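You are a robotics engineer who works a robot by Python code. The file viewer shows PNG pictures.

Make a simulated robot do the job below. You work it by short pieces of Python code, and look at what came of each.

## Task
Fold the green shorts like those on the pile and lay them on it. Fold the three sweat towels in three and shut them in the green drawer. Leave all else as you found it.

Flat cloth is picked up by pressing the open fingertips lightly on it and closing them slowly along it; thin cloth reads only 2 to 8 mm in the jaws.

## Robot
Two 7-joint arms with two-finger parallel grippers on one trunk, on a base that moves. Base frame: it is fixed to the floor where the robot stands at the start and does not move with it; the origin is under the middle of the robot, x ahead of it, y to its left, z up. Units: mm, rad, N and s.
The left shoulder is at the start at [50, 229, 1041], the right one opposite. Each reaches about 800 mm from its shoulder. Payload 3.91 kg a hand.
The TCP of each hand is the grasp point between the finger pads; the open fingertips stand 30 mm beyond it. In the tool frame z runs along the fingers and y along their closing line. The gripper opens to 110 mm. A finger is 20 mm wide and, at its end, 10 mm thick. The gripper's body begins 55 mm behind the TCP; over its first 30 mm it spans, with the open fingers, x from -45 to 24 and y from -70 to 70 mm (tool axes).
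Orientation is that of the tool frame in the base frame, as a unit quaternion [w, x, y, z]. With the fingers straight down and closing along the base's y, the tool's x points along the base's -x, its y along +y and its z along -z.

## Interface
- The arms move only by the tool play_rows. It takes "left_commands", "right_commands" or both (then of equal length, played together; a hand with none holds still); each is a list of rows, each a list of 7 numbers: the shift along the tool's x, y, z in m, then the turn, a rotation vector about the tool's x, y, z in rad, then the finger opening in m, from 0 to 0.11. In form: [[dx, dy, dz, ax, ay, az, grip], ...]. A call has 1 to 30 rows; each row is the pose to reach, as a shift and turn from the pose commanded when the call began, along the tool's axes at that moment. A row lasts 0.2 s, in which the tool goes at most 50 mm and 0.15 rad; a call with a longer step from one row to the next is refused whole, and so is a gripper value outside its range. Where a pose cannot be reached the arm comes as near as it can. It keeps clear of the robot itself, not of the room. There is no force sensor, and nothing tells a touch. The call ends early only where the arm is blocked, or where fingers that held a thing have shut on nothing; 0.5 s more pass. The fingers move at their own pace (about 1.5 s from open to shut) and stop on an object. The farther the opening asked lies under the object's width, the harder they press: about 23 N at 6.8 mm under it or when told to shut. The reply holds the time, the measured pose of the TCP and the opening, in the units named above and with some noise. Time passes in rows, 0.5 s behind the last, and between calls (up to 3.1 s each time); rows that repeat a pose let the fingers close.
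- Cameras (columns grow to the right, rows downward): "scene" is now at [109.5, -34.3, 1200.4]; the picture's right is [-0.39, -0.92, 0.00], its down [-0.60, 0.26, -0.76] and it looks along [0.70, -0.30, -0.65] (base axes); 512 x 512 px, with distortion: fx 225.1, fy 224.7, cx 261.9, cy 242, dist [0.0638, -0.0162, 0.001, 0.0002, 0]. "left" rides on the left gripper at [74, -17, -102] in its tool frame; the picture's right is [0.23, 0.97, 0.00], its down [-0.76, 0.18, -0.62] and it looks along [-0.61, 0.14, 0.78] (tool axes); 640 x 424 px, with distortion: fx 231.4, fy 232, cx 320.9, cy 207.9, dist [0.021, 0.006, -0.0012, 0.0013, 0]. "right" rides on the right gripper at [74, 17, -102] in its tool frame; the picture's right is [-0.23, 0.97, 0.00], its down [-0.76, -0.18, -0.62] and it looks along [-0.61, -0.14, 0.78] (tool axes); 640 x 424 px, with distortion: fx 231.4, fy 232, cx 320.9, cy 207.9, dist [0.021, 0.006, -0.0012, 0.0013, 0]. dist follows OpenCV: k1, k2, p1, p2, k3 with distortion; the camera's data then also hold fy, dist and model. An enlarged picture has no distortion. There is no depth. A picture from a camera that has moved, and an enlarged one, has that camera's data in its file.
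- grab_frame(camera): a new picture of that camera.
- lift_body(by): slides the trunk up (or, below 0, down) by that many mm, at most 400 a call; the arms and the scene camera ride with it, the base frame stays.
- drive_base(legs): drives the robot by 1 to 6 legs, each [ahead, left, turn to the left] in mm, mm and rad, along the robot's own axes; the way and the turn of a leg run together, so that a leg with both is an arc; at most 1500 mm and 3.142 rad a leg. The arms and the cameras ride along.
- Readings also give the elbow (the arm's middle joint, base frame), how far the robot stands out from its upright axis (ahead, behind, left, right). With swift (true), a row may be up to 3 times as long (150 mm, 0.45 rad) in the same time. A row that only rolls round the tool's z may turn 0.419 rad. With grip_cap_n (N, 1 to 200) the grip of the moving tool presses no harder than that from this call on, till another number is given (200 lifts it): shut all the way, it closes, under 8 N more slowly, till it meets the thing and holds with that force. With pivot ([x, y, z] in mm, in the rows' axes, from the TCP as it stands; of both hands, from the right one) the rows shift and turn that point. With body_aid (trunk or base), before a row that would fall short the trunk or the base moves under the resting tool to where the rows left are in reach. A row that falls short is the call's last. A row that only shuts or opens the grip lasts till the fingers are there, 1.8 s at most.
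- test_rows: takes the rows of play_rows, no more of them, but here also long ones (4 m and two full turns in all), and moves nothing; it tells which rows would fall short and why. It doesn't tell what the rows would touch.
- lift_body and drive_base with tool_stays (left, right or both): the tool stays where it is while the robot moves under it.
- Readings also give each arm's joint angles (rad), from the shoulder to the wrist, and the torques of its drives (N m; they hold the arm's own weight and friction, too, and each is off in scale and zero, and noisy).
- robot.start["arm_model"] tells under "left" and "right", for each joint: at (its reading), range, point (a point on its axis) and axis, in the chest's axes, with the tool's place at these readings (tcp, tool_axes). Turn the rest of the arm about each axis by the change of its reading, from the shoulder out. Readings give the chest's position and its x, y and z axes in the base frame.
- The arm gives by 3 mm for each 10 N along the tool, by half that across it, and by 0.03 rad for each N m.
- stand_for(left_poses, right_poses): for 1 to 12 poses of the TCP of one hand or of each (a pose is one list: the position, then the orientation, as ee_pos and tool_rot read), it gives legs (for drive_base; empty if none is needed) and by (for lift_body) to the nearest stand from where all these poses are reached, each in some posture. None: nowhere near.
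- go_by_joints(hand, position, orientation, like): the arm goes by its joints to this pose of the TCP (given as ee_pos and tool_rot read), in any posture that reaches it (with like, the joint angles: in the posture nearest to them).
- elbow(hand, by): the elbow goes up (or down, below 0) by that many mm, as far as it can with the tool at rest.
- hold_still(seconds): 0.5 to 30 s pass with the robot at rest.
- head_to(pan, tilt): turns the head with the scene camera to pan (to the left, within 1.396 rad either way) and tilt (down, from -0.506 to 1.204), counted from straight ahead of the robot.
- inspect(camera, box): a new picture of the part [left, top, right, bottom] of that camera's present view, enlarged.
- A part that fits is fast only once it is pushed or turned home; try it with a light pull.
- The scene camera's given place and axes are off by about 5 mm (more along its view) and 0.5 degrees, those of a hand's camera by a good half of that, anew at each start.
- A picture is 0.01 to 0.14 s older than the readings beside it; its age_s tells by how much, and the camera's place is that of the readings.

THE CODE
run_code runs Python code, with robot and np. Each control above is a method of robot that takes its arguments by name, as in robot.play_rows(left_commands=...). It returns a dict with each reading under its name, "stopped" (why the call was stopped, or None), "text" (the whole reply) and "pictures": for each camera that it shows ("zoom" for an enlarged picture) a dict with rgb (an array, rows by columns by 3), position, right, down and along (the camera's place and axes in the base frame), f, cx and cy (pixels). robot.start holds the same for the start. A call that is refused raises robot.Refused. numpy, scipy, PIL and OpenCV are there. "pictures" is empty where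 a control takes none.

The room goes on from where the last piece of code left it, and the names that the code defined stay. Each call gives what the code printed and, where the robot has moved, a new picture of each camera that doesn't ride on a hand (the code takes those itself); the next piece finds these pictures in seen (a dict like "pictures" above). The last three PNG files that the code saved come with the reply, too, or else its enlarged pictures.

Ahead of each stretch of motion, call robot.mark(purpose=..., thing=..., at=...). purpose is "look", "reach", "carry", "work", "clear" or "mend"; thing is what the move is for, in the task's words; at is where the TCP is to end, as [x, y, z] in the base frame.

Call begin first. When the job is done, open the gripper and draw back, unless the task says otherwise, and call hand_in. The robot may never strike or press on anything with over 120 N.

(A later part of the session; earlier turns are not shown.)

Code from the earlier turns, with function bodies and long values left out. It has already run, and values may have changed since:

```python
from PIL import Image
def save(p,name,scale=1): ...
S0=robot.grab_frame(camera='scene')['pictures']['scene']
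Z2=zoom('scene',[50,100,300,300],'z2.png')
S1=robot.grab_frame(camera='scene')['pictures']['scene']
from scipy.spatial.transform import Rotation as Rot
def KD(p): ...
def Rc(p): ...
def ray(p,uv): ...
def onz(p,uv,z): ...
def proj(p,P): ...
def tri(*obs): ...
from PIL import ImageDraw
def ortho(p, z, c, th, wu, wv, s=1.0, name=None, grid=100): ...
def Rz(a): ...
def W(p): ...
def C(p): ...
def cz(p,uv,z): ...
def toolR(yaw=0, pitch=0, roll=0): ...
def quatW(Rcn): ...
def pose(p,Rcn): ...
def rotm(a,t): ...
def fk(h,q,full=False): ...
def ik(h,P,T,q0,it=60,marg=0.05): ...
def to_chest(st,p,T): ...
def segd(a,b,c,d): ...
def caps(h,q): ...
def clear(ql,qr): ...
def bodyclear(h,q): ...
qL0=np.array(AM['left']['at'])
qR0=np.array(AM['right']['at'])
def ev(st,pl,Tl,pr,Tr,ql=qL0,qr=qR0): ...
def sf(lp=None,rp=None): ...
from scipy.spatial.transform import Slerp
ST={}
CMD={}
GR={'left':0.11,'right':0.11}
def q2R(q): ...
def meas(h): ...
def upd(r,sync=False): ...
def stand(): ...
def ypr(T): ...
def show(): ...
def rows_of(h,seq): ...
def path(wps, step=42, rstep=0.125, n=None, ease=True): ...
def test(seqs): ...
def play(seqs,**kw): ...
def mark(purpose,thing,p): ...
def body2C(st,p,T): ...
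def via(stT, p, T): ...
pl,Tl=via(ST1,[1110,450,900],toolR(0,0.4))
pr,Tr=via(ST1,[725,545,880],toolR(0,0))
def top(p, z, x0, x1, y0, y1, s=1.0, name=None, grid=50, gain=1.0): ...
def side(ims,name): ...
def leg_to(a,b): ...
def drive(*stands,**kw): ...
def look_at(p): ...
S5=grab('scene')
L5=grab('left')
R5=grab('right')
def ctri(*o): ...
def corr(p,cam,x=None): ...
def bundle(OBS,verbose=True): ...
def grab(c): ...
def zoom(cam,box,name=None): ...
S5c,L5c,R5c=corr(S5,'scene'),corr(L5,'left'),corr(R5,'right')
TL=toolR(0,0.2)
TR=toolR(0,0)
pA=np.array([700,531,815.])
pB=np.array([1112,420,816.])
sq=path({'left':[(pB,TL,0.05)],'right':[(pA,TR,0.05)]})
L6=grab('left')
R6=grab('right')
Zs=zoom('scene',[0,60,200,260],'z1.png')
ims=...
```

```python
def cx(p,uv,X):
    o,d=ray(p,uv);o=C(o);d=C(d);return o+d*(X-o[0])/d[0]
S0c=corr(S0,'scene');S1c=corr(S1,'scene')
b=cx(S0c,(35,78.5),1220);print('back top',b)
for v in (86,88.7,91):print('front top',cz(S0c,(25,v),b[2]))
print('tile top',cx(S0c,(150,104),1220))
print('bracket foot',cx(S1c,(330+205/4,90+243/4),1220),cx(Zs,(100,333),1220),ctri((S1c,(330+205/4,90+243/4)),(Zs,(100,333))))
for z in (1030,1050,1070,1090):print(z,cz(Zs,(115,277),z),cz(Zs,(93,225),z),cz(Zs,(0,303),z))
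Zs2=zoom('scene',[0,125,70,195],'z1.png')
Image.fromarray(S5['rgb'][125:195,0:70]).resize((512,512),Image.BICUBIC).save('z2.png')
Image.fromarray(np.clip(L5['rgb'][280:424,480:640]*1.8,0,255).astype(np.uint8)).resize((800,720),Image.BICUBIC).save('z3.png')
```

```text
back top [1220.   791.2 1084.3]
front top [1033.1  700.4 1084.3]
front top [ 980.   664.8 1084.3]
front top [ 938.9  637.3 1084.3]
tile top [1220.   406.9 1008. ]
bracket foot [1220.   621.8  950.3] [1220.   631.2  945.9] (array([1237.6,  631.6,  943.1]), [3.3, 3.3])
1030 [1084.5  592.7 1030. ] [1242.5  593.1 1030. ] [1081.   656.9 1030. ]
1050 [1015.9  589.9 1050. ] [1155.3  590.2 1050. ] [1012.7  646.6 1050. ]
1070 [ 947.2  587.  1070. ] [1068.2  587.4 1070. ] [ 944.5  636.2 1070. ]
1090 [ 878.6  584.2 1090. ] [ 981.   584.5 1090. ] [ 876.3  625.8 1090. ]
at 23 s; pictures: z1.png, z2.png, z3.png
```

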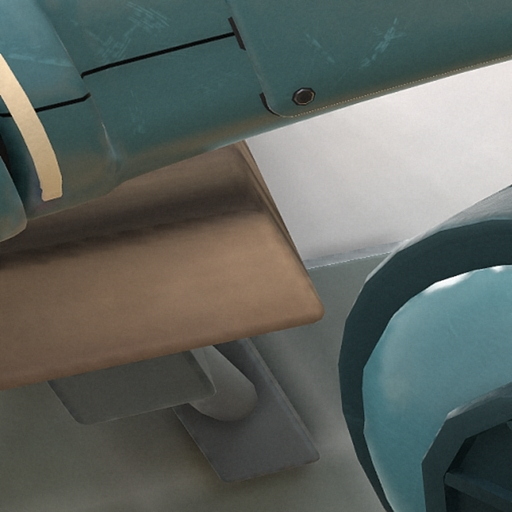

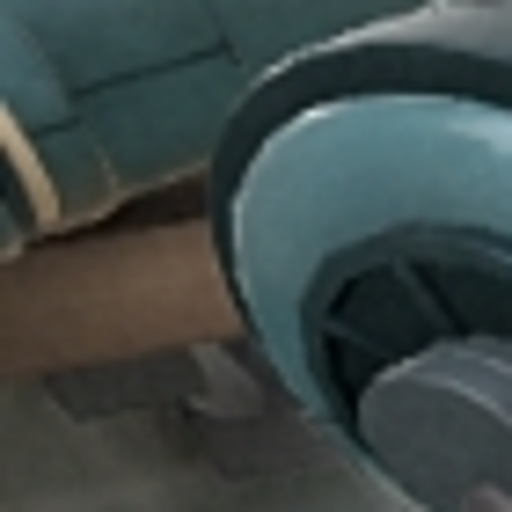

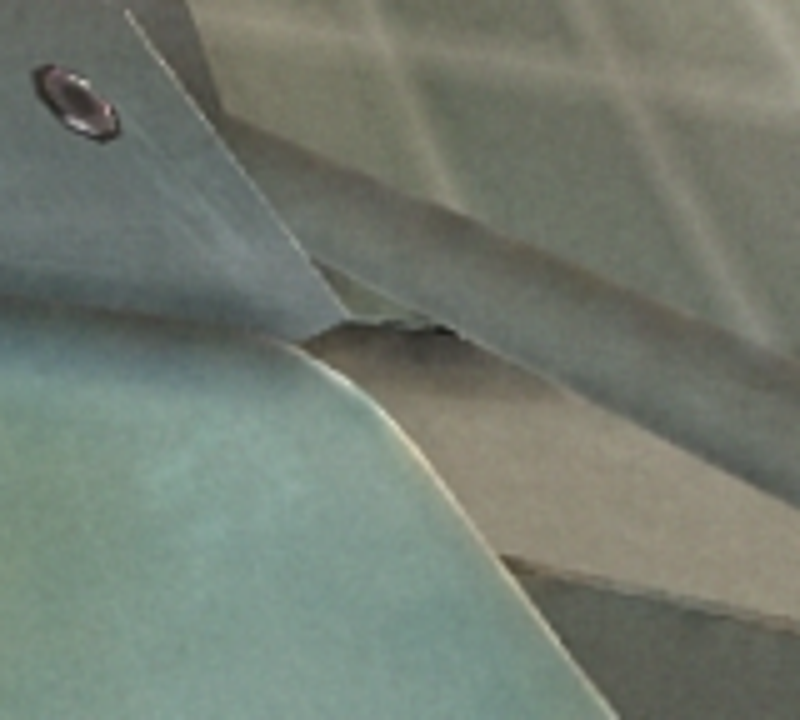

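```python
def boxd(P,lo,hi): return np.linalg.norm(np.maximum(np.maximum(np.array(lo)-P,P-np.array(hi)),0),axis=-1)
def shelfclear(h,q,st):
    out=[]
    for a,b,r in caps(h,q):
        s=np.linspace(0,1,30)[:,None];P=(a+s*(b-a))@Rz(st[2]).T+[st[0],st[1],st[3]]
        out.append(min(boxd(P,[978,585,1055],[1220,1500,1086]).min(),boxd(P,[985,612,1030],[1220,660,1060]).min(),boxd(P,[1100,612,945],[1220,660,1060]).min())-r)
    return min(out)
def elbC(h,q,st): return Rz(st[2])@fk(h,q,True)[2][3]+[st[0],st[1],st[3]]
def sim(seqs,st=None,q=None,every=1,verbose=True):
    st=st or stand();q=dict(q) if q else {h:np.array(ST[h+'_joint angles']) for h in('left','right')}
    n=len(next(iter(seqs.values())))
    for i in range(n):
        er={}
        for h,s in seqs.items():
            q[h],e,e2=ik(h,*to_chest(st,s[i][0],s[i][1]),q[h]);er[h]=round(e)
        if verbose and (i%every==0 or i==n-1): print(i,er,'arms',round(clear(q['left'],q['right'])),'shelf',round(shelfclear('left',q['left'],st)),'body',round(bodyclear('left',q['left'])),round(bodyclear('right',q['right'])),'elbL',elbC('left',q['left'],st),'elbR',elbC('right',q['right'],st))
    return q
st=stand();qn={h:np.array(ST[h+'_joint angles']) for h in('left','right')}
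print('now',shelfclear('left',qn['left'],st),clear(qn['left'],qn['right']))
# how well does my IK foretell the elbow? (first move)
st0=(0,0,0.342,1041);q={'left':qL0.copy(),'right':qR0.copy()}
for h,(p1,T1) in dict(left=(pl,Tl),right=(pr,Tr)).items():
    p0,T0=body2C(st0,*fk(h,q[h]));S=Slerp([0,1],Rot.from_matrix([T0,T1]))
    for t in np.linspace(0,1,20): q[h]=ik(h,*to_chest(st0,p0+(p1-p0)*t,S(t).as_matrix()),q[h])[0]
    print(h,np.round(q[h]*100),elbC(h,q[h],st0))
def family(h,st,p,T,q0):
    P,TT=to_chest(st,p,T);q,e,_=ik(h,P,TT,q0);out=[q]
    for sg in(1,-1):
        qq=q.copy();nprev=None;L=[]
        for k in range(40):
            pp,R,pts,axs=fk(h,qq,True);J=np.vstack([np.cross(axs,pp-pts).T/300,axs.T]);nv=np.linalg.svd(J)[2][-1]
            if nprev is None: nv=nv*sg*np.sign(nv[2])
            elif nv@nprev<0:nv=-nv
            nprev=nv;qq,e2,_=ik(h,P,TT,qq+0.12*nv)
            if e2>2:break
            L.append(qq)
        out=out+L if sg>0 else L[::-1]+out
    return out
for zc in(1041,960):
  for pt in (0,0.2):
    s_=st[:3]+(zc,);qr_=ik('right',*to_chest(s_,[700,531,788],toolR()),qn['right'])[0]
    F=family('left',s_,[1112,420,790],toolR(0,pt),qn['left']);print('zc',zc,'pitch',pt,len(F),'q4',round(F[0][3],2))
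    for qq in F[::5]:print('   q3',round(qq[2],2),elbC('left',qq,s_),'shelf',round(shelfclear('left',qq,s_)),'arms',round(clear(qq,qr_)))
```

```text
now -20.292410728499526 66.33670571257986
left [ 189.   78. -184.  113.  142. -148.  119.] [ 113.3  499.7 1109.4]
right [ 200.  -31. -164.  145. -114.  143. -227.] [ 333.3   -2.9 1160.2]
zc 1041 pitch 0 81 q4 0.56
   q3 -2.52 [ 896.9  614.3 1060.2] shelf -18 arms 63
   q3 -2.52 [ 896.9  614.3 1060.2] shelf -18 arms 63
   q3 -2.52 [ 896.9  614.3 1060.2] shelf -18 arms 63
   q3 -2.52 [ 896.9  614.3 1060.2] shelf -18 arms 63
   q3 -2.52 [ 896.9  614.3 1060.2] shelf -18 arms 63
   q3 -2.52 [ 896.9  614.3 1060.2] shelf -18 arms 63
   q3 -2.52 [ 896.9  614.3 1060.2] shelf -18 arms 63
   q3 -2.28 [ 901.7  623.3 1049.8] shelf -20 arms 66
   q3 -1.85 [ 906.3  634.3 1027.6] shelf -11 arms 68
   q3 -1.41 [ 905.2  637.2 1002.7] shelf -3 arms 65
   q3 -0.97 [898.9 632.1 978.7] shelf 14 arms 59
   q3 -0.55 [887.8 619.3 959.1] shelf 33 arms 49
   q3 -0.14 [873.6 600.4 947.5] shelf 51 arms 34
   q3 0.26 [858.6 578.3 946.3] shelf 64 arms 17
   q3 0.65 [845.3 556.9 956. ] shelf 69 arms 0
   q3 1.06 [836.3 539.9 975.3] shelf 70 arms -12
   q3 1.46 [ 833.1  530.6 1000.8] shelf 66 arms -13
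zc 1041 pitch 0.2 81 q4 0.9
   q3 -2.51 [ 904.2  639.4 1091.8] shelf -30 arms 82
   q3 -2.51 [ 904.2  639.4 1091.8] shelf -30 arms 82
   q3 -2.51 [ 904.2  639.4 1091.8] shelf -30 arms 82
   q3 -2.51 [ 904.2  639.4 1091.8] shelf -30 arms 82
   q3 -2.51 [ 904.2  639.4 1091.8] shelf -30 arms 82
   q3 -2.51 [ 904.2  639.4 1091.8] shelf -30 arms 82
   q3 -2.51 [ 904.2  639.4 1091.8] shelf -30 arms 82
   q3 -2.34 [ 910.3  650.4 1078.5] shelf -35 arms 84
   q3 -1.91 [ 918.5  668.8 1042.1] shelf -28 arms 87
   q3 -1.47 [ 917.7  675.4 1002.2] shelf -12 arms 84
   q3 -1.03 [908.4 670.5 962.4] shelf 16 arms 78
   q3 -0.61 [890.7 653.1 927.1] shelf 44 arms 65
   q3 -0.21 [866.1 624.2 902.6] shelf 70 arms 44
   q3 0.16 [838.5 587.9 894.6] shelf 91 arms 14
   q3 0.53 [812.6 550.3 905.6] shelf 100 arms -20
   q3 0.91 [793.1 518.  934.2] shelf 103 arms -47
   q3 1.31 [783.5 496.9 975.2] shelf 101 arms -60
zc 960 pitch 0 81 q4 0.6
   q3 -2.52 [ 894.8  623.5 1023.1] shelf -2 arms 52
   q3 -2.52 [ 894.8  623.5 1023.1] shelf -2 arms 52
   q3 -2.52 [ 894.8  623.5 1023.1] shelf -2 arms 52
   q3 -2.52 [ 894.8  623.5 1023.1] shelf -2 arms 52
   q3 -2.52 [ 894.8  623.5 1023.1] shelf -2 arms 52
   q3 -2.52 [ 894.8  623.5 1023.1] shelf -2 arms 52
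   q3 -2.52 [ 894.8  623.5 1023.1] shelf -2 arms 52
   q3 -2.28 [ 901.   631.9 1011.4] shelf -3 arms 57
   q3 -1.85 [908.1 641.  986.4] shelf 3 arms 63
   q3 -1.41 [909.4 641.2 959.3] shelf 20 arms 63
   q3 -0.97 [904.9 633.  933.6] shelf 40 arms 57
   q3 -0.55 [895.  617.1 913.1] shelf 59 arms 44
   q3 -0.15 [881.1 595.8 901.2] shelf 75 arms 29
   q3 0.23 [865.2 572.2 900.2] shelf 87 arms 16
   q3 0.61 [849.9 550.1 910.6] shelf 92 arms -1
   q3 1.01 [837.7 533.3 931.3] shelf 90 arms -15
   q3 1.41 [831.  524.9 959. ] shelf 84 arms -23
zc 960 pitch 0.2 81 q4 0.93
   q3 -2.51 [ 898.4  651.8 1052.1] shelf -18 arms 68
   q3 -2.51 [ 898.4  651.8 1052.1] shelf -18 arms 68
   q3 -2.51 [ 898.4  651.8 1052.1] shelf -18 arms 68
   q3 -2.51 [ 898.4  651.8 1052.1] shelf -18 arms 68
   q3 -2.51 [ 898.4  651.8 1052.1] shelf -18 arms 68
   q3 -2.51 [ 898.4  651.8 1052.1] shelf -18 arms 68
   q3 -2.51 [ 898.4  651.8 1052.1] shelf -18 arms 68
   q3 -2.33 [ 906.6  662.3 1036.4] shelf -17 arms 73
   q3 -1.9 [918.  676.1 997.6] shelf -9 arms 80
   q3 -1.45 [920.8 677.9 956.3] shelf 16 arms 79
   q3 -1.01 [915.  667.9 916.1] shelf 44 arms 66
   q3 -0.6 [900.3 646.1 881.1] shelf 70 arms 48
   q3 -0.22 [878.1 614.5 857.4] shelf 93 arms 24
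   q3 0.13 [851.4 577.6 850. ] shelf 109 arms -2
   q3 0.49 [824.2 540.9 860.9] shelf 116 arms -24
   q3 0.86 [800.8 510.2 889.6] shelf 117 arms -47
   q3 1.25 [785.6 491.4 931.4] shelf 113 arms -64
at 23 s; pictures: none, as the robot has not moved
```

```python
def swing(h,st,p,T,q,ztarget):
    P,TT=to_chest(st,p,T);L=[q]
    for k in range(80):
        pp,R,pts,axs=fk(h,q,True);J=np.vstack([np.cross(axs,pp-pts).T/300,axs.T]);nv=np.linalg.svd(J)[2][-1]
        c=[ik(h,P,TT,q+s*0.05*nv)[0] for s in(1,-1)];z=[elbC(h,x,st)[2] for x in c];z0=elbC(h,q,st)[2]
        j=int(np.argmin(z) if ztarget<z0 else np.argmax(z));q=c[j];L.append(q)
        if (z[j]-ztarget)*(z0-ztarget)<=0:break
    return L
def lin(h,st,q,p1,T1,n=10):
    p0,T0=body2C(st,*fk(h,q));S=Slerp([0,1],Rot.from_matrix([T0,T1]));L=[];em=0
    for t in np.linspace(0,1,n+1)[1:]:
        q,e,_=ik(h,*to_chest(st,p0+(np.array(p1)-p0)*t,S(t).as_matrix()),q);L.append(q);em=max(em,e)
    if em>3:print('   short',em)
    return L
for w1 in ([1060,330,955],[1020,350,955],[1000,380,955],[980,350,955],[1030,300,955]):
    L1=lin('left',st,qn['left'],w1,toolR(0,0.35))
    w2=[w1[0],w1[1],860]
    L2=lin('left',st,L1[-1],w2,toolR(0,0.3))
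    L3=swing('left',st,w2,toolR(0,0.3),L2[-1],930)
    L4=lin('left',st,L3[-1],[1112,420,816],toolR(0,0.2))+[];L4+=lin('left',st,L4[-1],[1112,420,790],toolR(0,0.2),2)
    print(w1,'elb',elbC('left',L2[-1],st),elbC('left',L4[-1],st))
    for L in(L1,L2,L3,L4):print('   ',[round(shelfclear('left',q,st)) for q in L[::2]],round(min(clear(q,qn['right']) for q in L)))
```

```text
[1060, 330, 955] elb [ 892.3  607.6 1072.9] [837.9 587.4 894.4]
    [-18, -12, -2, 9, 23] 20
    [27, 22, 18, 17, 16] 15
    [16, 15, 14, 13, 13, 15, 16, 19, 22, 26, 30, 34, 39, 44, 49, 55, 60, 65, 71, 76, 81, 86, 91, 96, 101, 106, 110, 115, 119, 123, 123, 123, 123, 123, 123, 123, 123, 123, 123, 123, 123] -65
    [118, 108, 98, 89, 81, 84] -61
[1020, 350, 955] elb [ 906.2  641.9 1085.6] [888.6 650.9 924. ]
    [-18, -11, -1, 9, 20] 45
    [21, 15, 9, 6, 5] 35
    [4, 3, 2, 1, 1, 2, 4, 7, 11, 16, 21, 26, 32, 38, 44, 51, 58, 64, 70, 77] -8
    [72, 63, 54, 45, 37, 40] -5
[1000, 380, 955] elb [ 915.8  675.2 1092. ] [896.6 659.5 936.2]
    [-18, -11, -2, 8, 18] 61
    [18, 11, 5, 1, -1] 50
    [-1, -3, -4, -5, -5, -4, -2, 1, 5, 8, 12, 16, 21, 27, 33, 40, 47, 54] 16
    [53, 44, 37, 30, 25, 30] 18
[980, 350, 955] elb [ 906.7  646.1 1091.7] [895.5 658.4 934.4]
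    [-17, -8, 4, 17, 29] 48
    [30, 24, 19, 15, 12] 38
    [11, 9, 7, 6, 6, 6, 9, 13, 16, 20, 26, 32, 38, 44, 52, 59, 67, 74] -1
    [72, 60, 48, 37, 28, 31] 3
[1030, 300, 955] elb [ 878.2  583.5 1072.1] [841.5 592.3 894.4]
    [-18, -7, 7, 23, 42] 1
    [50, 45, 42, 41, 40] 2
    [40, 38, 37, 37, 37, 38, 39, 42, 45, 48, 52, 57, 61, 66, 72, 77, 83, 88, 94, 99, 105, 110, 116, 121, 126, 131, 136, 140, 145, 145, 145, 145, 145, 145, 145, 145, 145, 145, 145, 145, 145] -75
    [137, 123, 108, 94, 81, 83] -68
at 23 s; pictures: none, as the robot has not moved
```

```python
qrA=lin('right',st,qn['right'],[700,531,815],toolR())[-1]
for w1 in ([1040,345,955],[1050,350,955],[1050,335,955]):
    L1=lin('left',st,qn['left'],w1,toolR(0,0.3))
    w2=[w1[0]+10,w1[1],825]
    L2=lin('left',st,L1[-1],w2,toolR(0,0.25))
    L3=swing('left',st,w2,toolR(0,0.25),L2[-1],935)
    L4=lin('left',st,L3[-1],[1112,420,816],toolR(0,0.2))+[];L4+=lin('left',st,L4[-1],[1112,420,790],toolR(0,0.2),2)
    print(w1,'elb',elbC('left',L2[-1],st),elbC('left',L4[-1],st))
    for L in(L1,L2,L3,L4):print('   ',[round(shelfclear('left',q,st)) for q in L[::2]],round(min(clear(q,qrA) for q in L)))
sq=path({'left':[([1090,400,965],toolR(0,0.38),0.05),([1050,342,950],toolR(0,0.3),0.05),([1060,342,825],toolR(0,0.25),0.05)],
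         'right':[([722,535,900],TR,0.05),([708,532,860],TR,0.05),(pA,TR,0.05)]})
sim(sq);test(sq)
```

```text
[1040, 345, 955] elb [ 901.3  623.5 1060.3] [889.6 652.1 925.4]
    [-18, -12, -3, 6, 17] 72
    [17, 9, 5, 4, 4] 59
    [4, 4, 4, 6, 8, 11, 15, 19, 24, 28, 33, 37, 43, 48, 54, 60, 66, 72, 78] 35
    [74, 64, 54, 45, 36, 39] 38
[1050, 350, 955] elb [ 902.2  625.3 1059.1] [887.4 649.7 922.5]
    [-18, -13, -5, 3, 13] 73
    [13, 5, 1, 0, 0] 60
    [1, 1, 1, 3, 5, 8, 12, 16, 21, 25, 29, 34, 39, 45, 50, 56, 62, 68, 73] 34
    [72, 63, 55, 47, 39, 42] 38
[1050, 335, 955] elb [ 893.7  607.5 1055. ] [877.6 638.4 911.5]
    [-18, -12, -3, 8, 20] 64
    [23, 16, 13, 12, 13] 49
    [14, 14, 14, 15, 17, 20, 23, 26, 30, 35, 39, 44, 49, 54, 59, 64, 69, 75, 80, 85, 90] 16
    [87, 79, 70, 61, 51, 53] 20
0 {'left': 0, 'right': 0} arms 71 shelf -10 body 310 84 elbL [ 913.5  693.7 1121.5] elbR [ 522.   320.9 1147.9]
1 {'left': 0, 'right': 0} arms 66 shelf 3 body 300 78 elbL [ 906.3  668.2 1125. ] elbR [ 521.5  315.6 1141.8]
2 {'left': 0, 'right': 0} arms 53 shelf 18 body 288 73 elbL [ 895.5  635.2 1121.4] elbR [ 521.7  311.2 1134.5]
3 {'left': 0, 'right': 0} arms 52 shelf 19 body 286 69 elbL [ 892.7  624.6 1114.8] elbR [ 522.9  309.2 1127.9]
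4 {'left': 0, 'right': 0} arms 56 shelf 11 body 289 66 elbL [ 895.5  624.8 1103.7] elbR [ 524.4  308.3 1121.8]
5 {'left': 0, 'right': 0} arms 58 shelf 7 body 292 64 elbL [ 898.2  623.2 1086.3] elbR [ 525.9  308.  1116.2]
6 {'left': 0, 'right': 0} arms 56 shelf 6 body 293 64 elbL [ 898.7  619.2 1067.7] elbR [ 527.1  308.2 1112.3]
7 {'left': 0, 'right': 0} arms 54 shelf 8 body 292 65 elbL [ 897.8  615.7 1056.8] elbR [ 527.7  308.5 1110.5]
every row is in reach
at 23 s; pictures: scene
```

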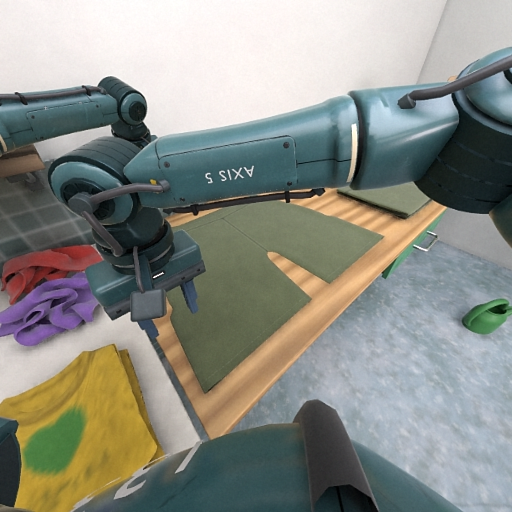

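```python
sq=path({'left':[([1088,395,966],toolR(0,0.38),0.05),([1045,328,950],toolR(0,0.3),0.05),([1055,328,828],toolR(0,0.25),0.05)],
         'right':[([722,535,900],TR,0.05),([708,532,860],TR,0.05),(pA,TR,0.05)]},step=36)
mark('mend','green shorts',[1055,328,828])
play(sq);show()
qn={h:np.array(ST[h+'_joint angles']) for h in('left','right')};st=stand()
print(shelfclear('left',qn['left'],st),clear(qn['left'],qn['right']))
L6=grab('left');R6=grab('right');save(L6,'l.png',1.5);save(R6,'r.png',1.5)
side([top(L6,765,1050,1250,330,520,0.5,grid=25),top(R6,765,630,830,420,620,0.5,grid=25)],'o2.png')
for zt in (1000,980,960,940):
    L3=swing('left',st,*CMD['left'],qn['left'],zt)
    L4=lin('left',st,L3[-1],[1112,420,816],toolR(0,0.2))+[];L4+=lin('left',st,L4[-1],[1112,420,790],toolR(0,0.2),2)
    print(zt,[(round(min(shelfclear('left',q,st) for q in L)),round(min(clear(q,qn['right']) for q in L))) for L in (L3,L4)])
```

```text
t 25.0 stand [410.7 644.9] -0.881 1039.1 stopped None
  left [1054.8  328.   827.7] ypr [0.0, 0.249, 0.004] err [-0.2  0.  -0.3] open 49.0 elb [ 889.3  599.9 1056. ] q [1.651, 0.429, -1.904, 0.81, 1.59, -1.332, 1.278]
  right [699.5 531.3 815.3] ypr [0.0, -0.005, -0.005] err [-0.5  0.3  0.3] open 49.0 elb [ 527.8  308.8 1107.9] q [1.826, -0.283, -1.85, 1.656, -1.34, 1.215, -2.161]
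20.483971987023736 42.99697396923574
1000 [(19, 39), (-11, 44)]
980 [(19, 35), (4, 40)]
960 [(19, 27), (22, 33)]
940 [(19, 13), (44, 18)]
at 25 s; pictures: scene, l.png, r.png, o2.png
```

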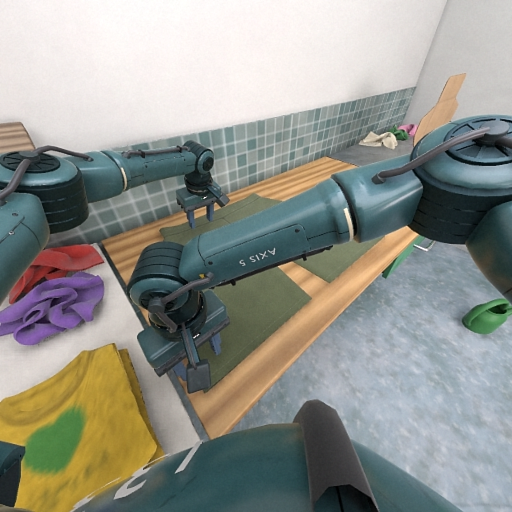

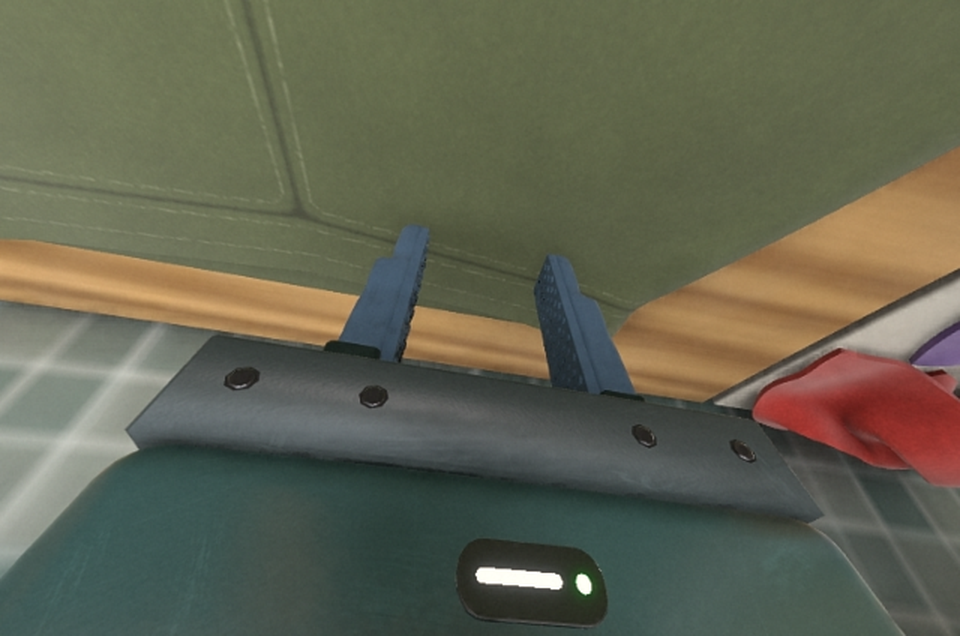

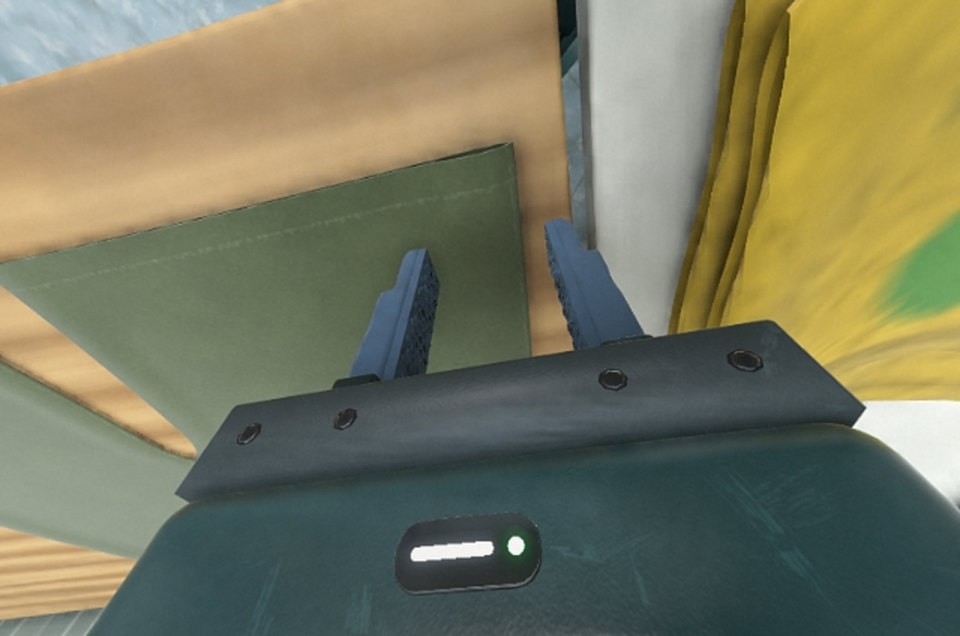

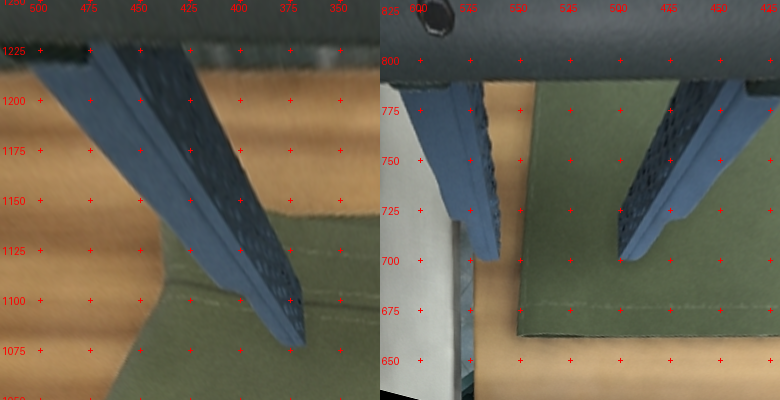

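```python
mark('reach','green shorts',pB)
upd(robot.elbow(hand='left',by=-100));show()
sq=path({'left':[(pB,TL,0.05)]},step=30);sim(sq);test(sq)
```

```text
t 26.8 stand [410.8 645. ] -0.881 1040.8 stopped None
  left [1055.   328.6  827.4] ypr [0.002, 0.25, 0.004] err [-0.   0.6 -0.6] open 49.0 elb [872.4 590.8 960. ] q [1.25, 0.349, -0.808, 0.81, 0.661, -1.682, 1.11]
  right [699.6 531.1 815.3] ypr [0.0, -0.005, -0.005] err [-0.4  0.1  0.3] open 49.0 elb [ 528.1  308.9 1109.1] q [1.824, -0.284, -1.855, 1.656, -1.342, 1.211, -2.161]
0 {'left': 0} arms 34 shelf 63 body 274 65 elbL [877.  600.6 957.1] elbR [ 528.2  308.5 1108.5]
1 {'left': 0} arms 44 shelf 53 body 281 65 elbL [884.2 615.7 953.3] elbR [ 528.2  308.5 1108.5]
2 {'left': 0} arms 52 shelf 42 body 286 65 elbL [890.2 630.2 950.6] elbR [ 528.2  308.5 1108.5]
3 {'left': 0} arms 60 shelf 32 body 292 65 elbL [895.4 643.9 948.8] elbR [ 528.2  308.5 1108.5]
4 {'left': 0} arms 66 shelf 25 body 296 65 elbL [899.  654.4 947.9] elbR [ 528.2  308.5 1108.5]
5 {'left': 0} arms 69 shelf 22 body 297 65 elbL [900.7 659.5 947.7] elbR [ 528.2  308.5 1108.5]
every row is in reach
at 27 s; pictures: scene
```

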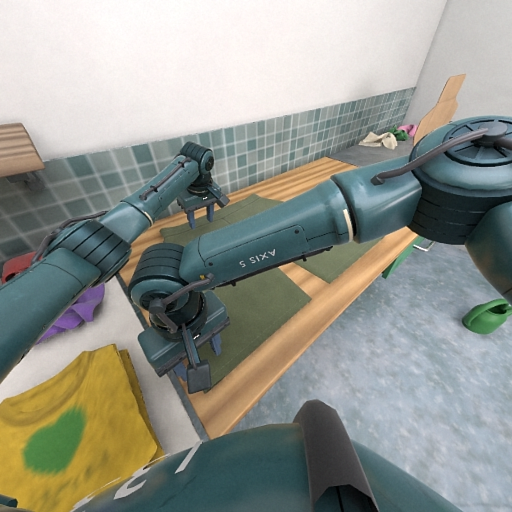

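```python
play(sq);show()
L7=grab('left');R7=grab('right')
def overlay(p,h,name,scale=2,box=None,extra=[]):
    P,T=meas(h);g=ST[h+'_opening']/2
    im=Image.fromarray(p['rgb']);im=im.resize((im.width*scale,im.height*scale),Image.LANCZOS);d=ImageDraw.Draw(im)
    for s in(1,-1):
        pts=[W(P+T@np.array([x,s*y,30])) for x,y in[(10,g),(10,g+10),(-10,g+10),(-10,g),(10,g)]]
        uv=(proj(p,pts)+0.5)*scale-0.5;d.line([tuple(u) for u in uv],fill=(255,0,0))
    for e in extra:
        u=(proj(p,[W(e)])[0]+0.5)*scale-0.5;d.ellipse([u[0]-2,u[1]-2,u[0]+2,u[1]+2],fill=(255,255,0))
    if box: im=im.crop([b*scale for b in box])
    im.save(name)
overlay(L7,'left','l.png',4,(200,80,460,260));overlay(R7,'right','r.png',4,(200,80,460,260))
side([top(L7,765,1050,1250,330,520,0.5,grid=25),top(R7,765,630,830,420,620,0.5,grid=25)],'o2.png')
print(ctri((R7,(513/1.5,143/1.5)),(R5c,(472/1.5,42/1.5))))
```

```text
t 28.4 stand [410.6 645.1] -0.881 1040.8 stopped None
  left [1112.1  420.8  816.4] ypr [0.0, 0.204, -0.001] err [0.1 0.8 0.4] open 49.0 elb [899.7 659.9 945.9] q [1.152, 0.578, -0.717, 0.927, 0.738, -1.686, 0.969]
  right [699.5 531.1 815.4] ypr [0.0, -0.005, -0.005] err [-0.5  0.1  0.4] open 49.0 elb [ 528.1  308.9 1109.1] q [1.824, -0.284, -1.855, 1.656, -1.342, 1.211, -2.161]
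(array([664.2, 551.9, 760.1]), [0.2, 0.2])
at 28 s; pictures: scene, l.png, r.png, o2.png
```

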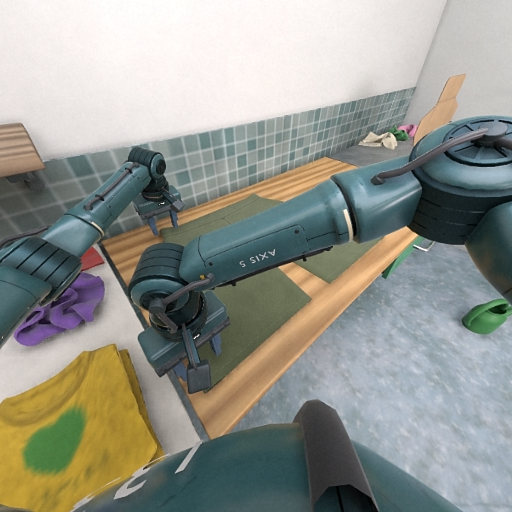

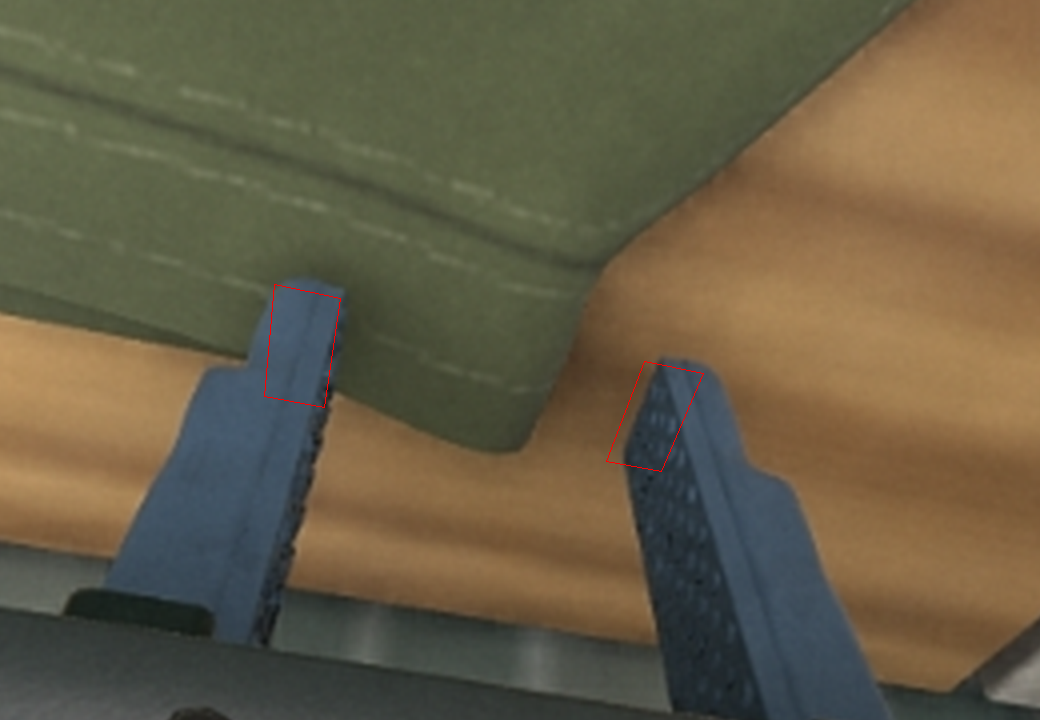

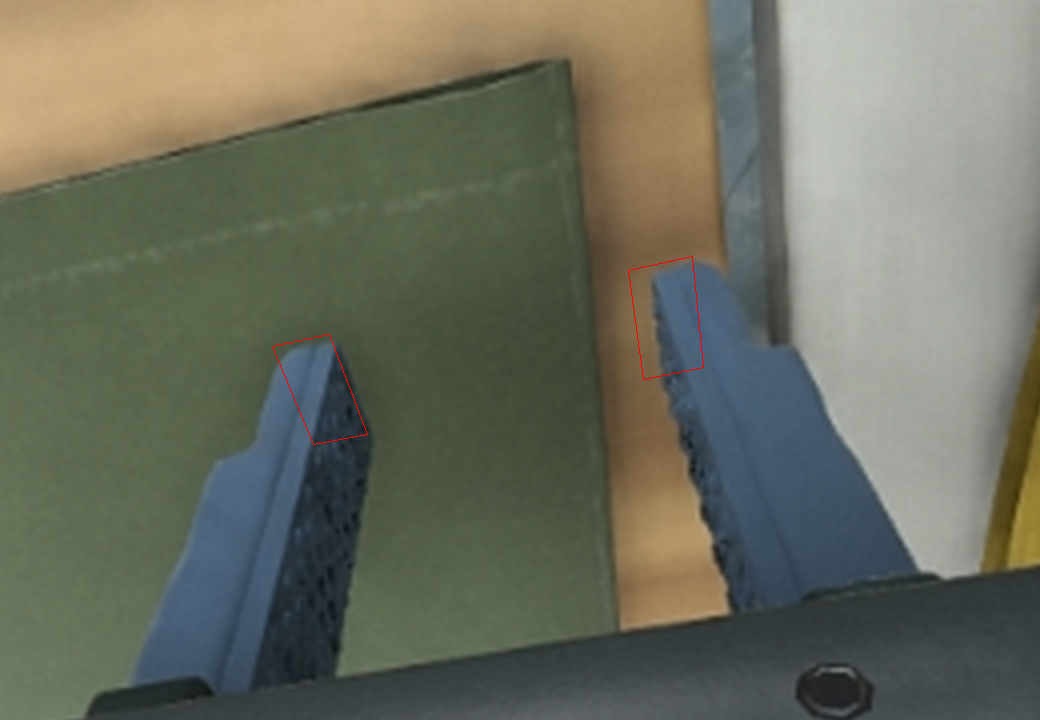

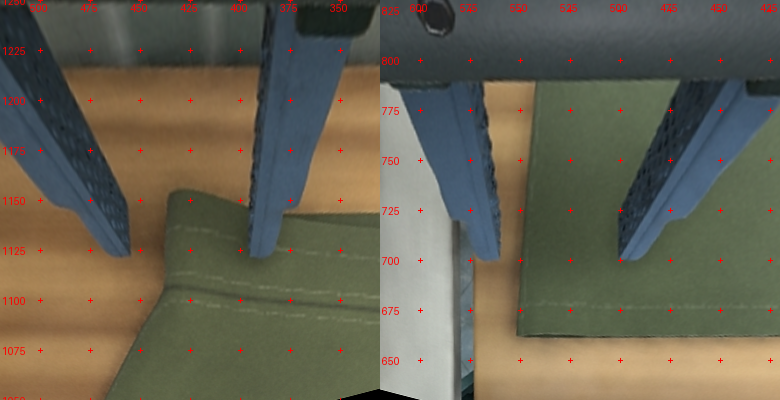

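```python
def force(h,t0):
    q=np.array(ST[h+'_joint angles']);p,R,pts,axs=fk(h,q,True);J=np.cross(axs,p-pts)/1000
    dt=np.array(ST[h+'_joint torques'])-t0
    F=np.linalg.lstsq(J,-dt,rcond=None)[0];return Rz(stand()[2])@F
def tq(): return {h:np.array(ST[h+'_joint torques']) for h in('left','right')}
def rep(t0):
    for h in('left','right'):
        print(h,'cmd',CMD[h][0],'err',meas(h)[0]-CMD[h][0],'ypr',[round(float(x),3) for x in ypr(meas(h)[1])],'F',force(h,t0[h]),'open',ST[h+'_opening'],ST[h+'_joint torques'])
t0=tq()
mark('reach','green shorts',[700,531,790])
sq=path({'left':[([1114,420,791.5],TL,0.05)],'right':[([700,531,790],TR,0.05)]},step=12)
play(sq);rep(t0)
L8=grab('left');R8=grab('right')
overlay(L8,'left','l.png',4,(200,80,460,260));overlay(R8,'right','r.png',4,(200,80,460,260))
```

```text
left cmd [1114.   420.   791.5] err [-0.4  0.2  4.3] ypr [-0.002, 0.2, -0.006] F [-0.9  0.9  6.3] open 48.8 [12.13, 1.8, 2.25, 2.31, -0.15, -0.04, -0.06]
right cmd [700. 531. 790.] err [-1.  -0.1  0.5] ypr [0.0, -0.003, -0.007] F [ 1.4 -0.2  1.2] open 49.0 [13.61, 1.11, 7.54, -0.75, 0.14, 0.08, 0.09]
at 30 s; pictures: scene, l.png, r.png
```

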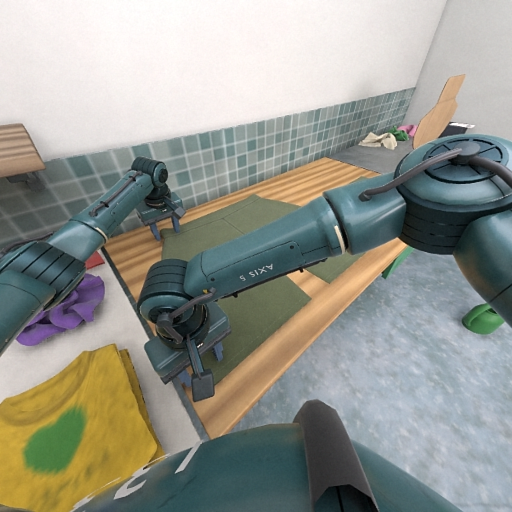

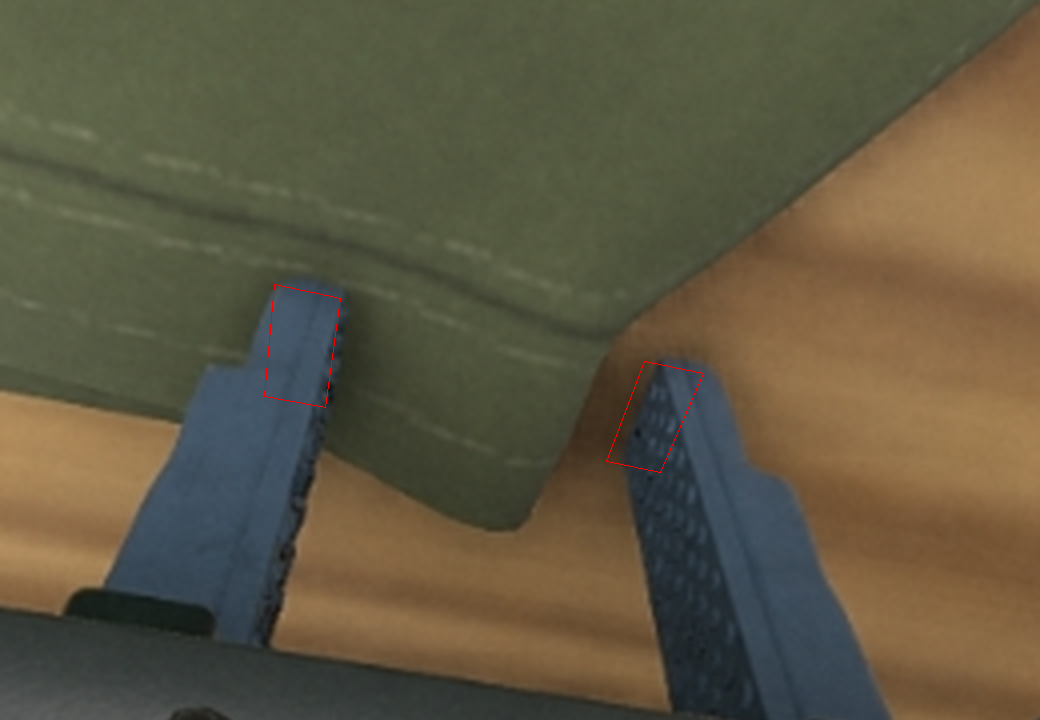

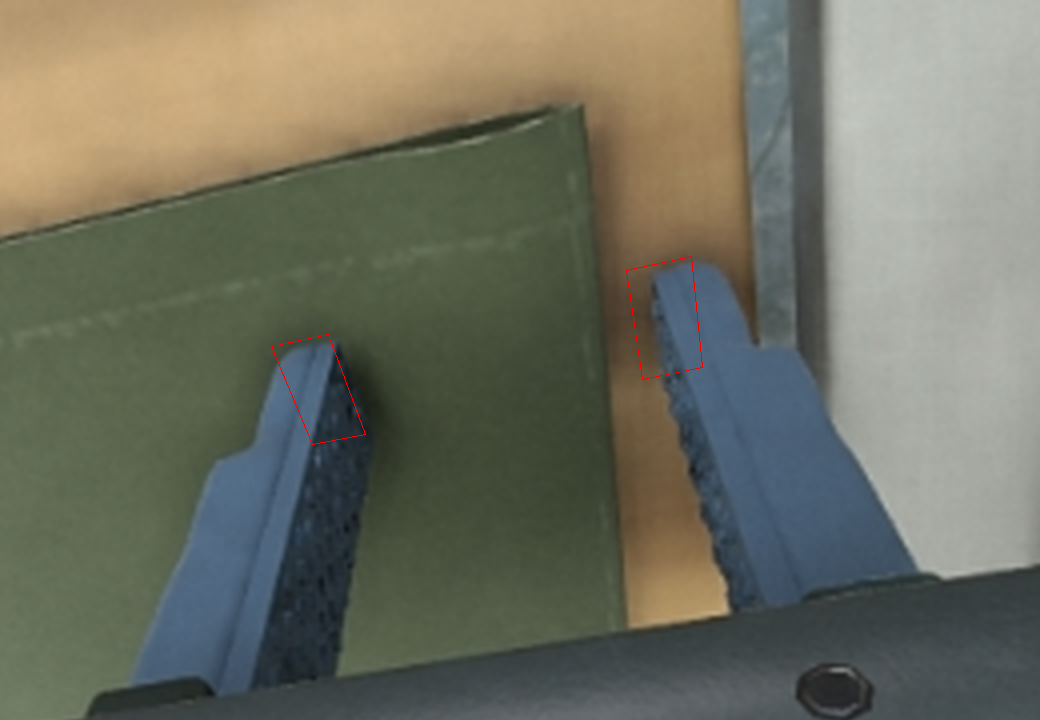

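```python
play({'left':[([1114,420,792.5],TL,0.05)],'right':[([700,531,787],TR,0.05)]});rep(t0)
```

```text
left cmd [1114.   420.   792.5] err [-0.6  0.1  3.4] ypr [0.0, 0.2, -0.006] F [-0.   1.3  4.5] open 48.8 [13.17, 1.38, 2.05, 2.9, -0.08, -0.04, -0.05]
right cmd [700. 531. 787.] err [-0.7 -0.1  3. ] ypr [0.0, -0.005, -0.009] F [-1.9  0.  11.3] open 48.8 [11.4, 1.17, 5.22, -1.35, -0.27, -0.18, 0.06]
at 30 s; pictures: scene
```

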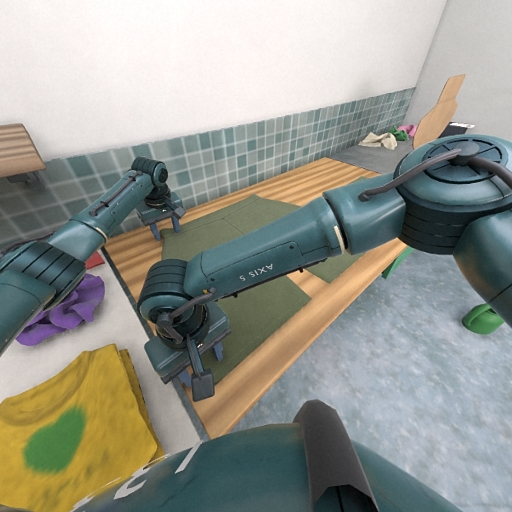

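```python
def closing(h,gs,shift,dz=0):
    p,T=CMD[h];g0=GR[h];return [(p+np.array(shift,float)*(g0-g)*1000/2+[0,0,dz*(i+1)/len(gs)],T,g) for i,g in enumerate(gs)]
mark('reach','green shorts',[700,510,788])
gs=[0.044,0.038,0.032,0.026,0.020]
play({'left':closing('left',gs,[0,-1,0]),'right':closing('right',gs,[0,-1,0],0.5)});rep(t0)
L8=grab('left');R8=grab('right')
overlay(L8,'left','l.png',4,(200,80,460,260));overlay(R8,'right','r.png',4,(200,80,460,260))
```

```text
left cmd [1114.   405.   792.5] err [-0.6  1.   3.3] ypr [0.001, 0.201, -0.002] F [-1.6  2.2  4.1] open 17.8 [13.86, 1.54, 2.25, 2.81, -0.15, 0.27, -0.14]
right cmd [700.  516.  787.5] err [-0.4  1.5  2.8] ypr [0.0, 0.006, -0.009] F [1.3 2.5 9.3] open 18.6 [11.57, 2.19, 4.73, -0.76, -0.02, 0.39, 0.02]
at 31 s; pictures: scene, l.png, r.png
```

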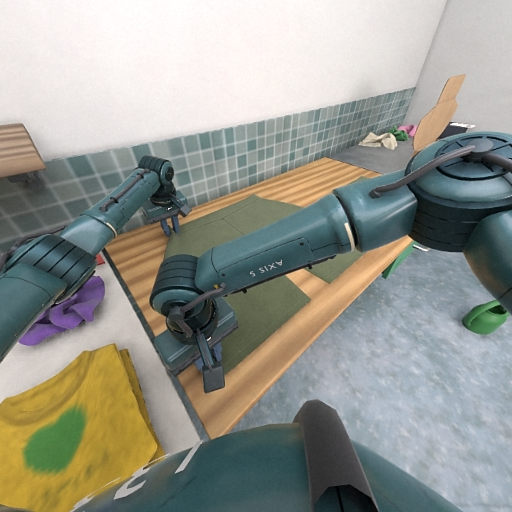

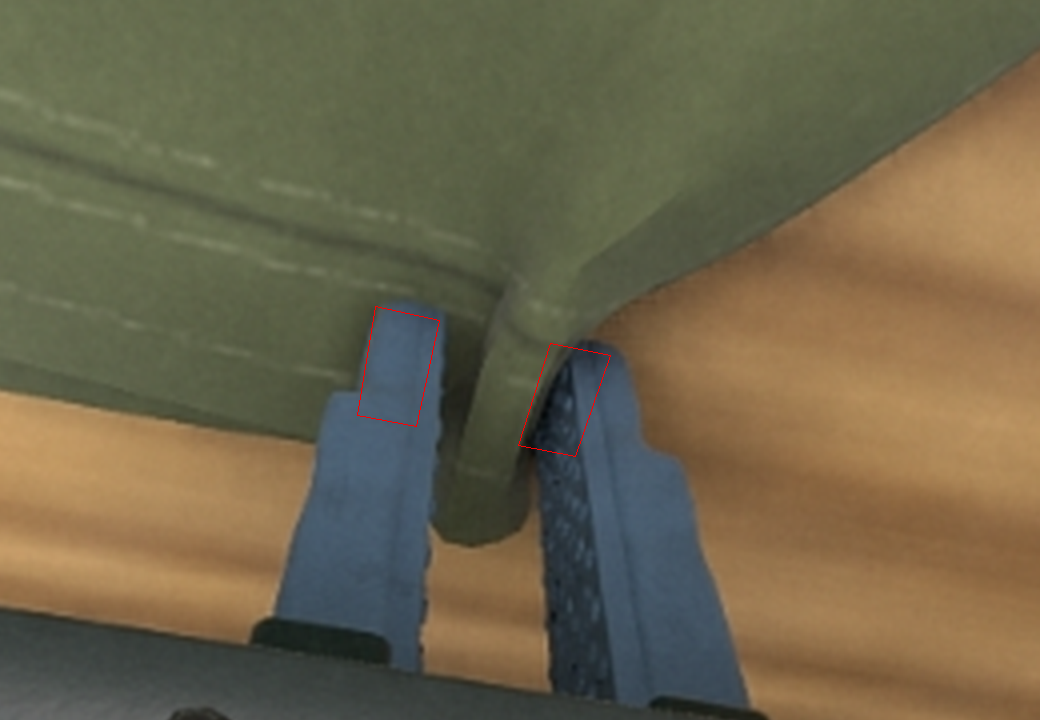

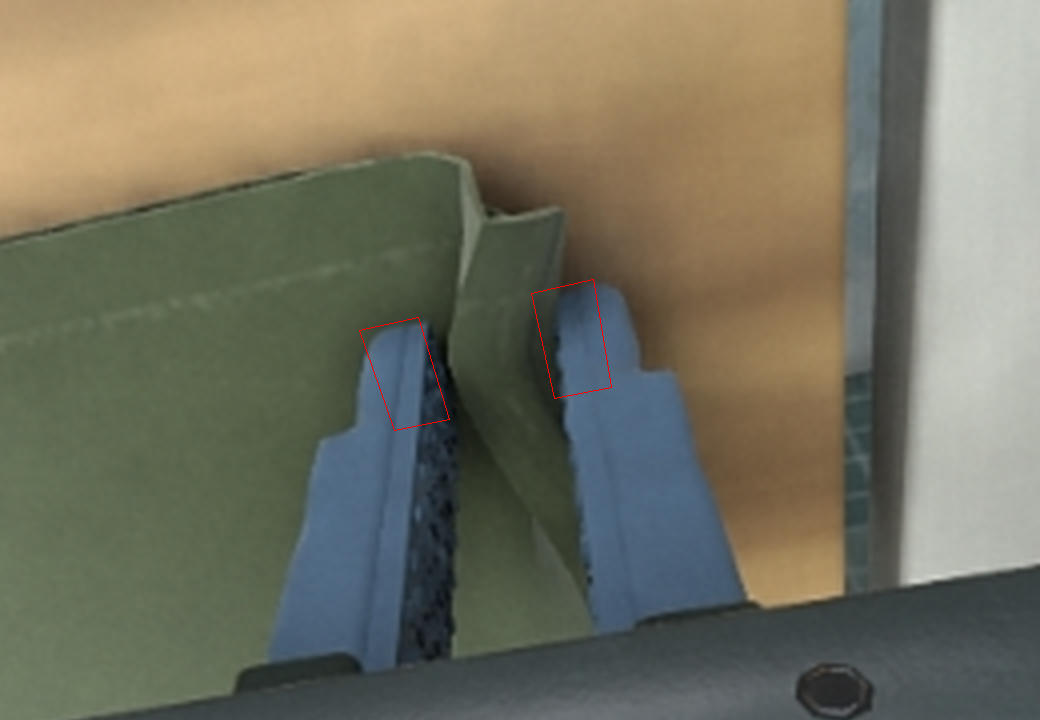

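```python
gs=[0.014,0.007,0.0,0.0]
play({'left':closing('left',gs,[0,-0.7,0],0.5),'right':closing('right',gs,[0,-0.7,0],0.5)});rep(t0)
L8=grab('left');R8=grab('right')
overlay(L8,'left','l.png',4,(200,80,460,260));overlay(R8,'right','r.png',4,(200,80,460,260))
```

```text
left cmd [1114.  398.  793.] err [-0.5  0.7  2.9] ypr [0.0, 0.2, -0.004] F [-1.3  2.8  4.6] open 8.8 [13.41, 1.28, 2.02, 3.32, -0.03, 0.42, -0.07]
right cmd [700. 509. 788.] err [-0.2  0.2  2.8] ypr [0.002, 0.001, -0.008] F [1.8 0.  4.1] open 10.6 [13.18, 0.77, 6.32, -0.34, 0.16, -0.08, 0.09]
at 33 s; pictures: scene, l.png, r.png
```

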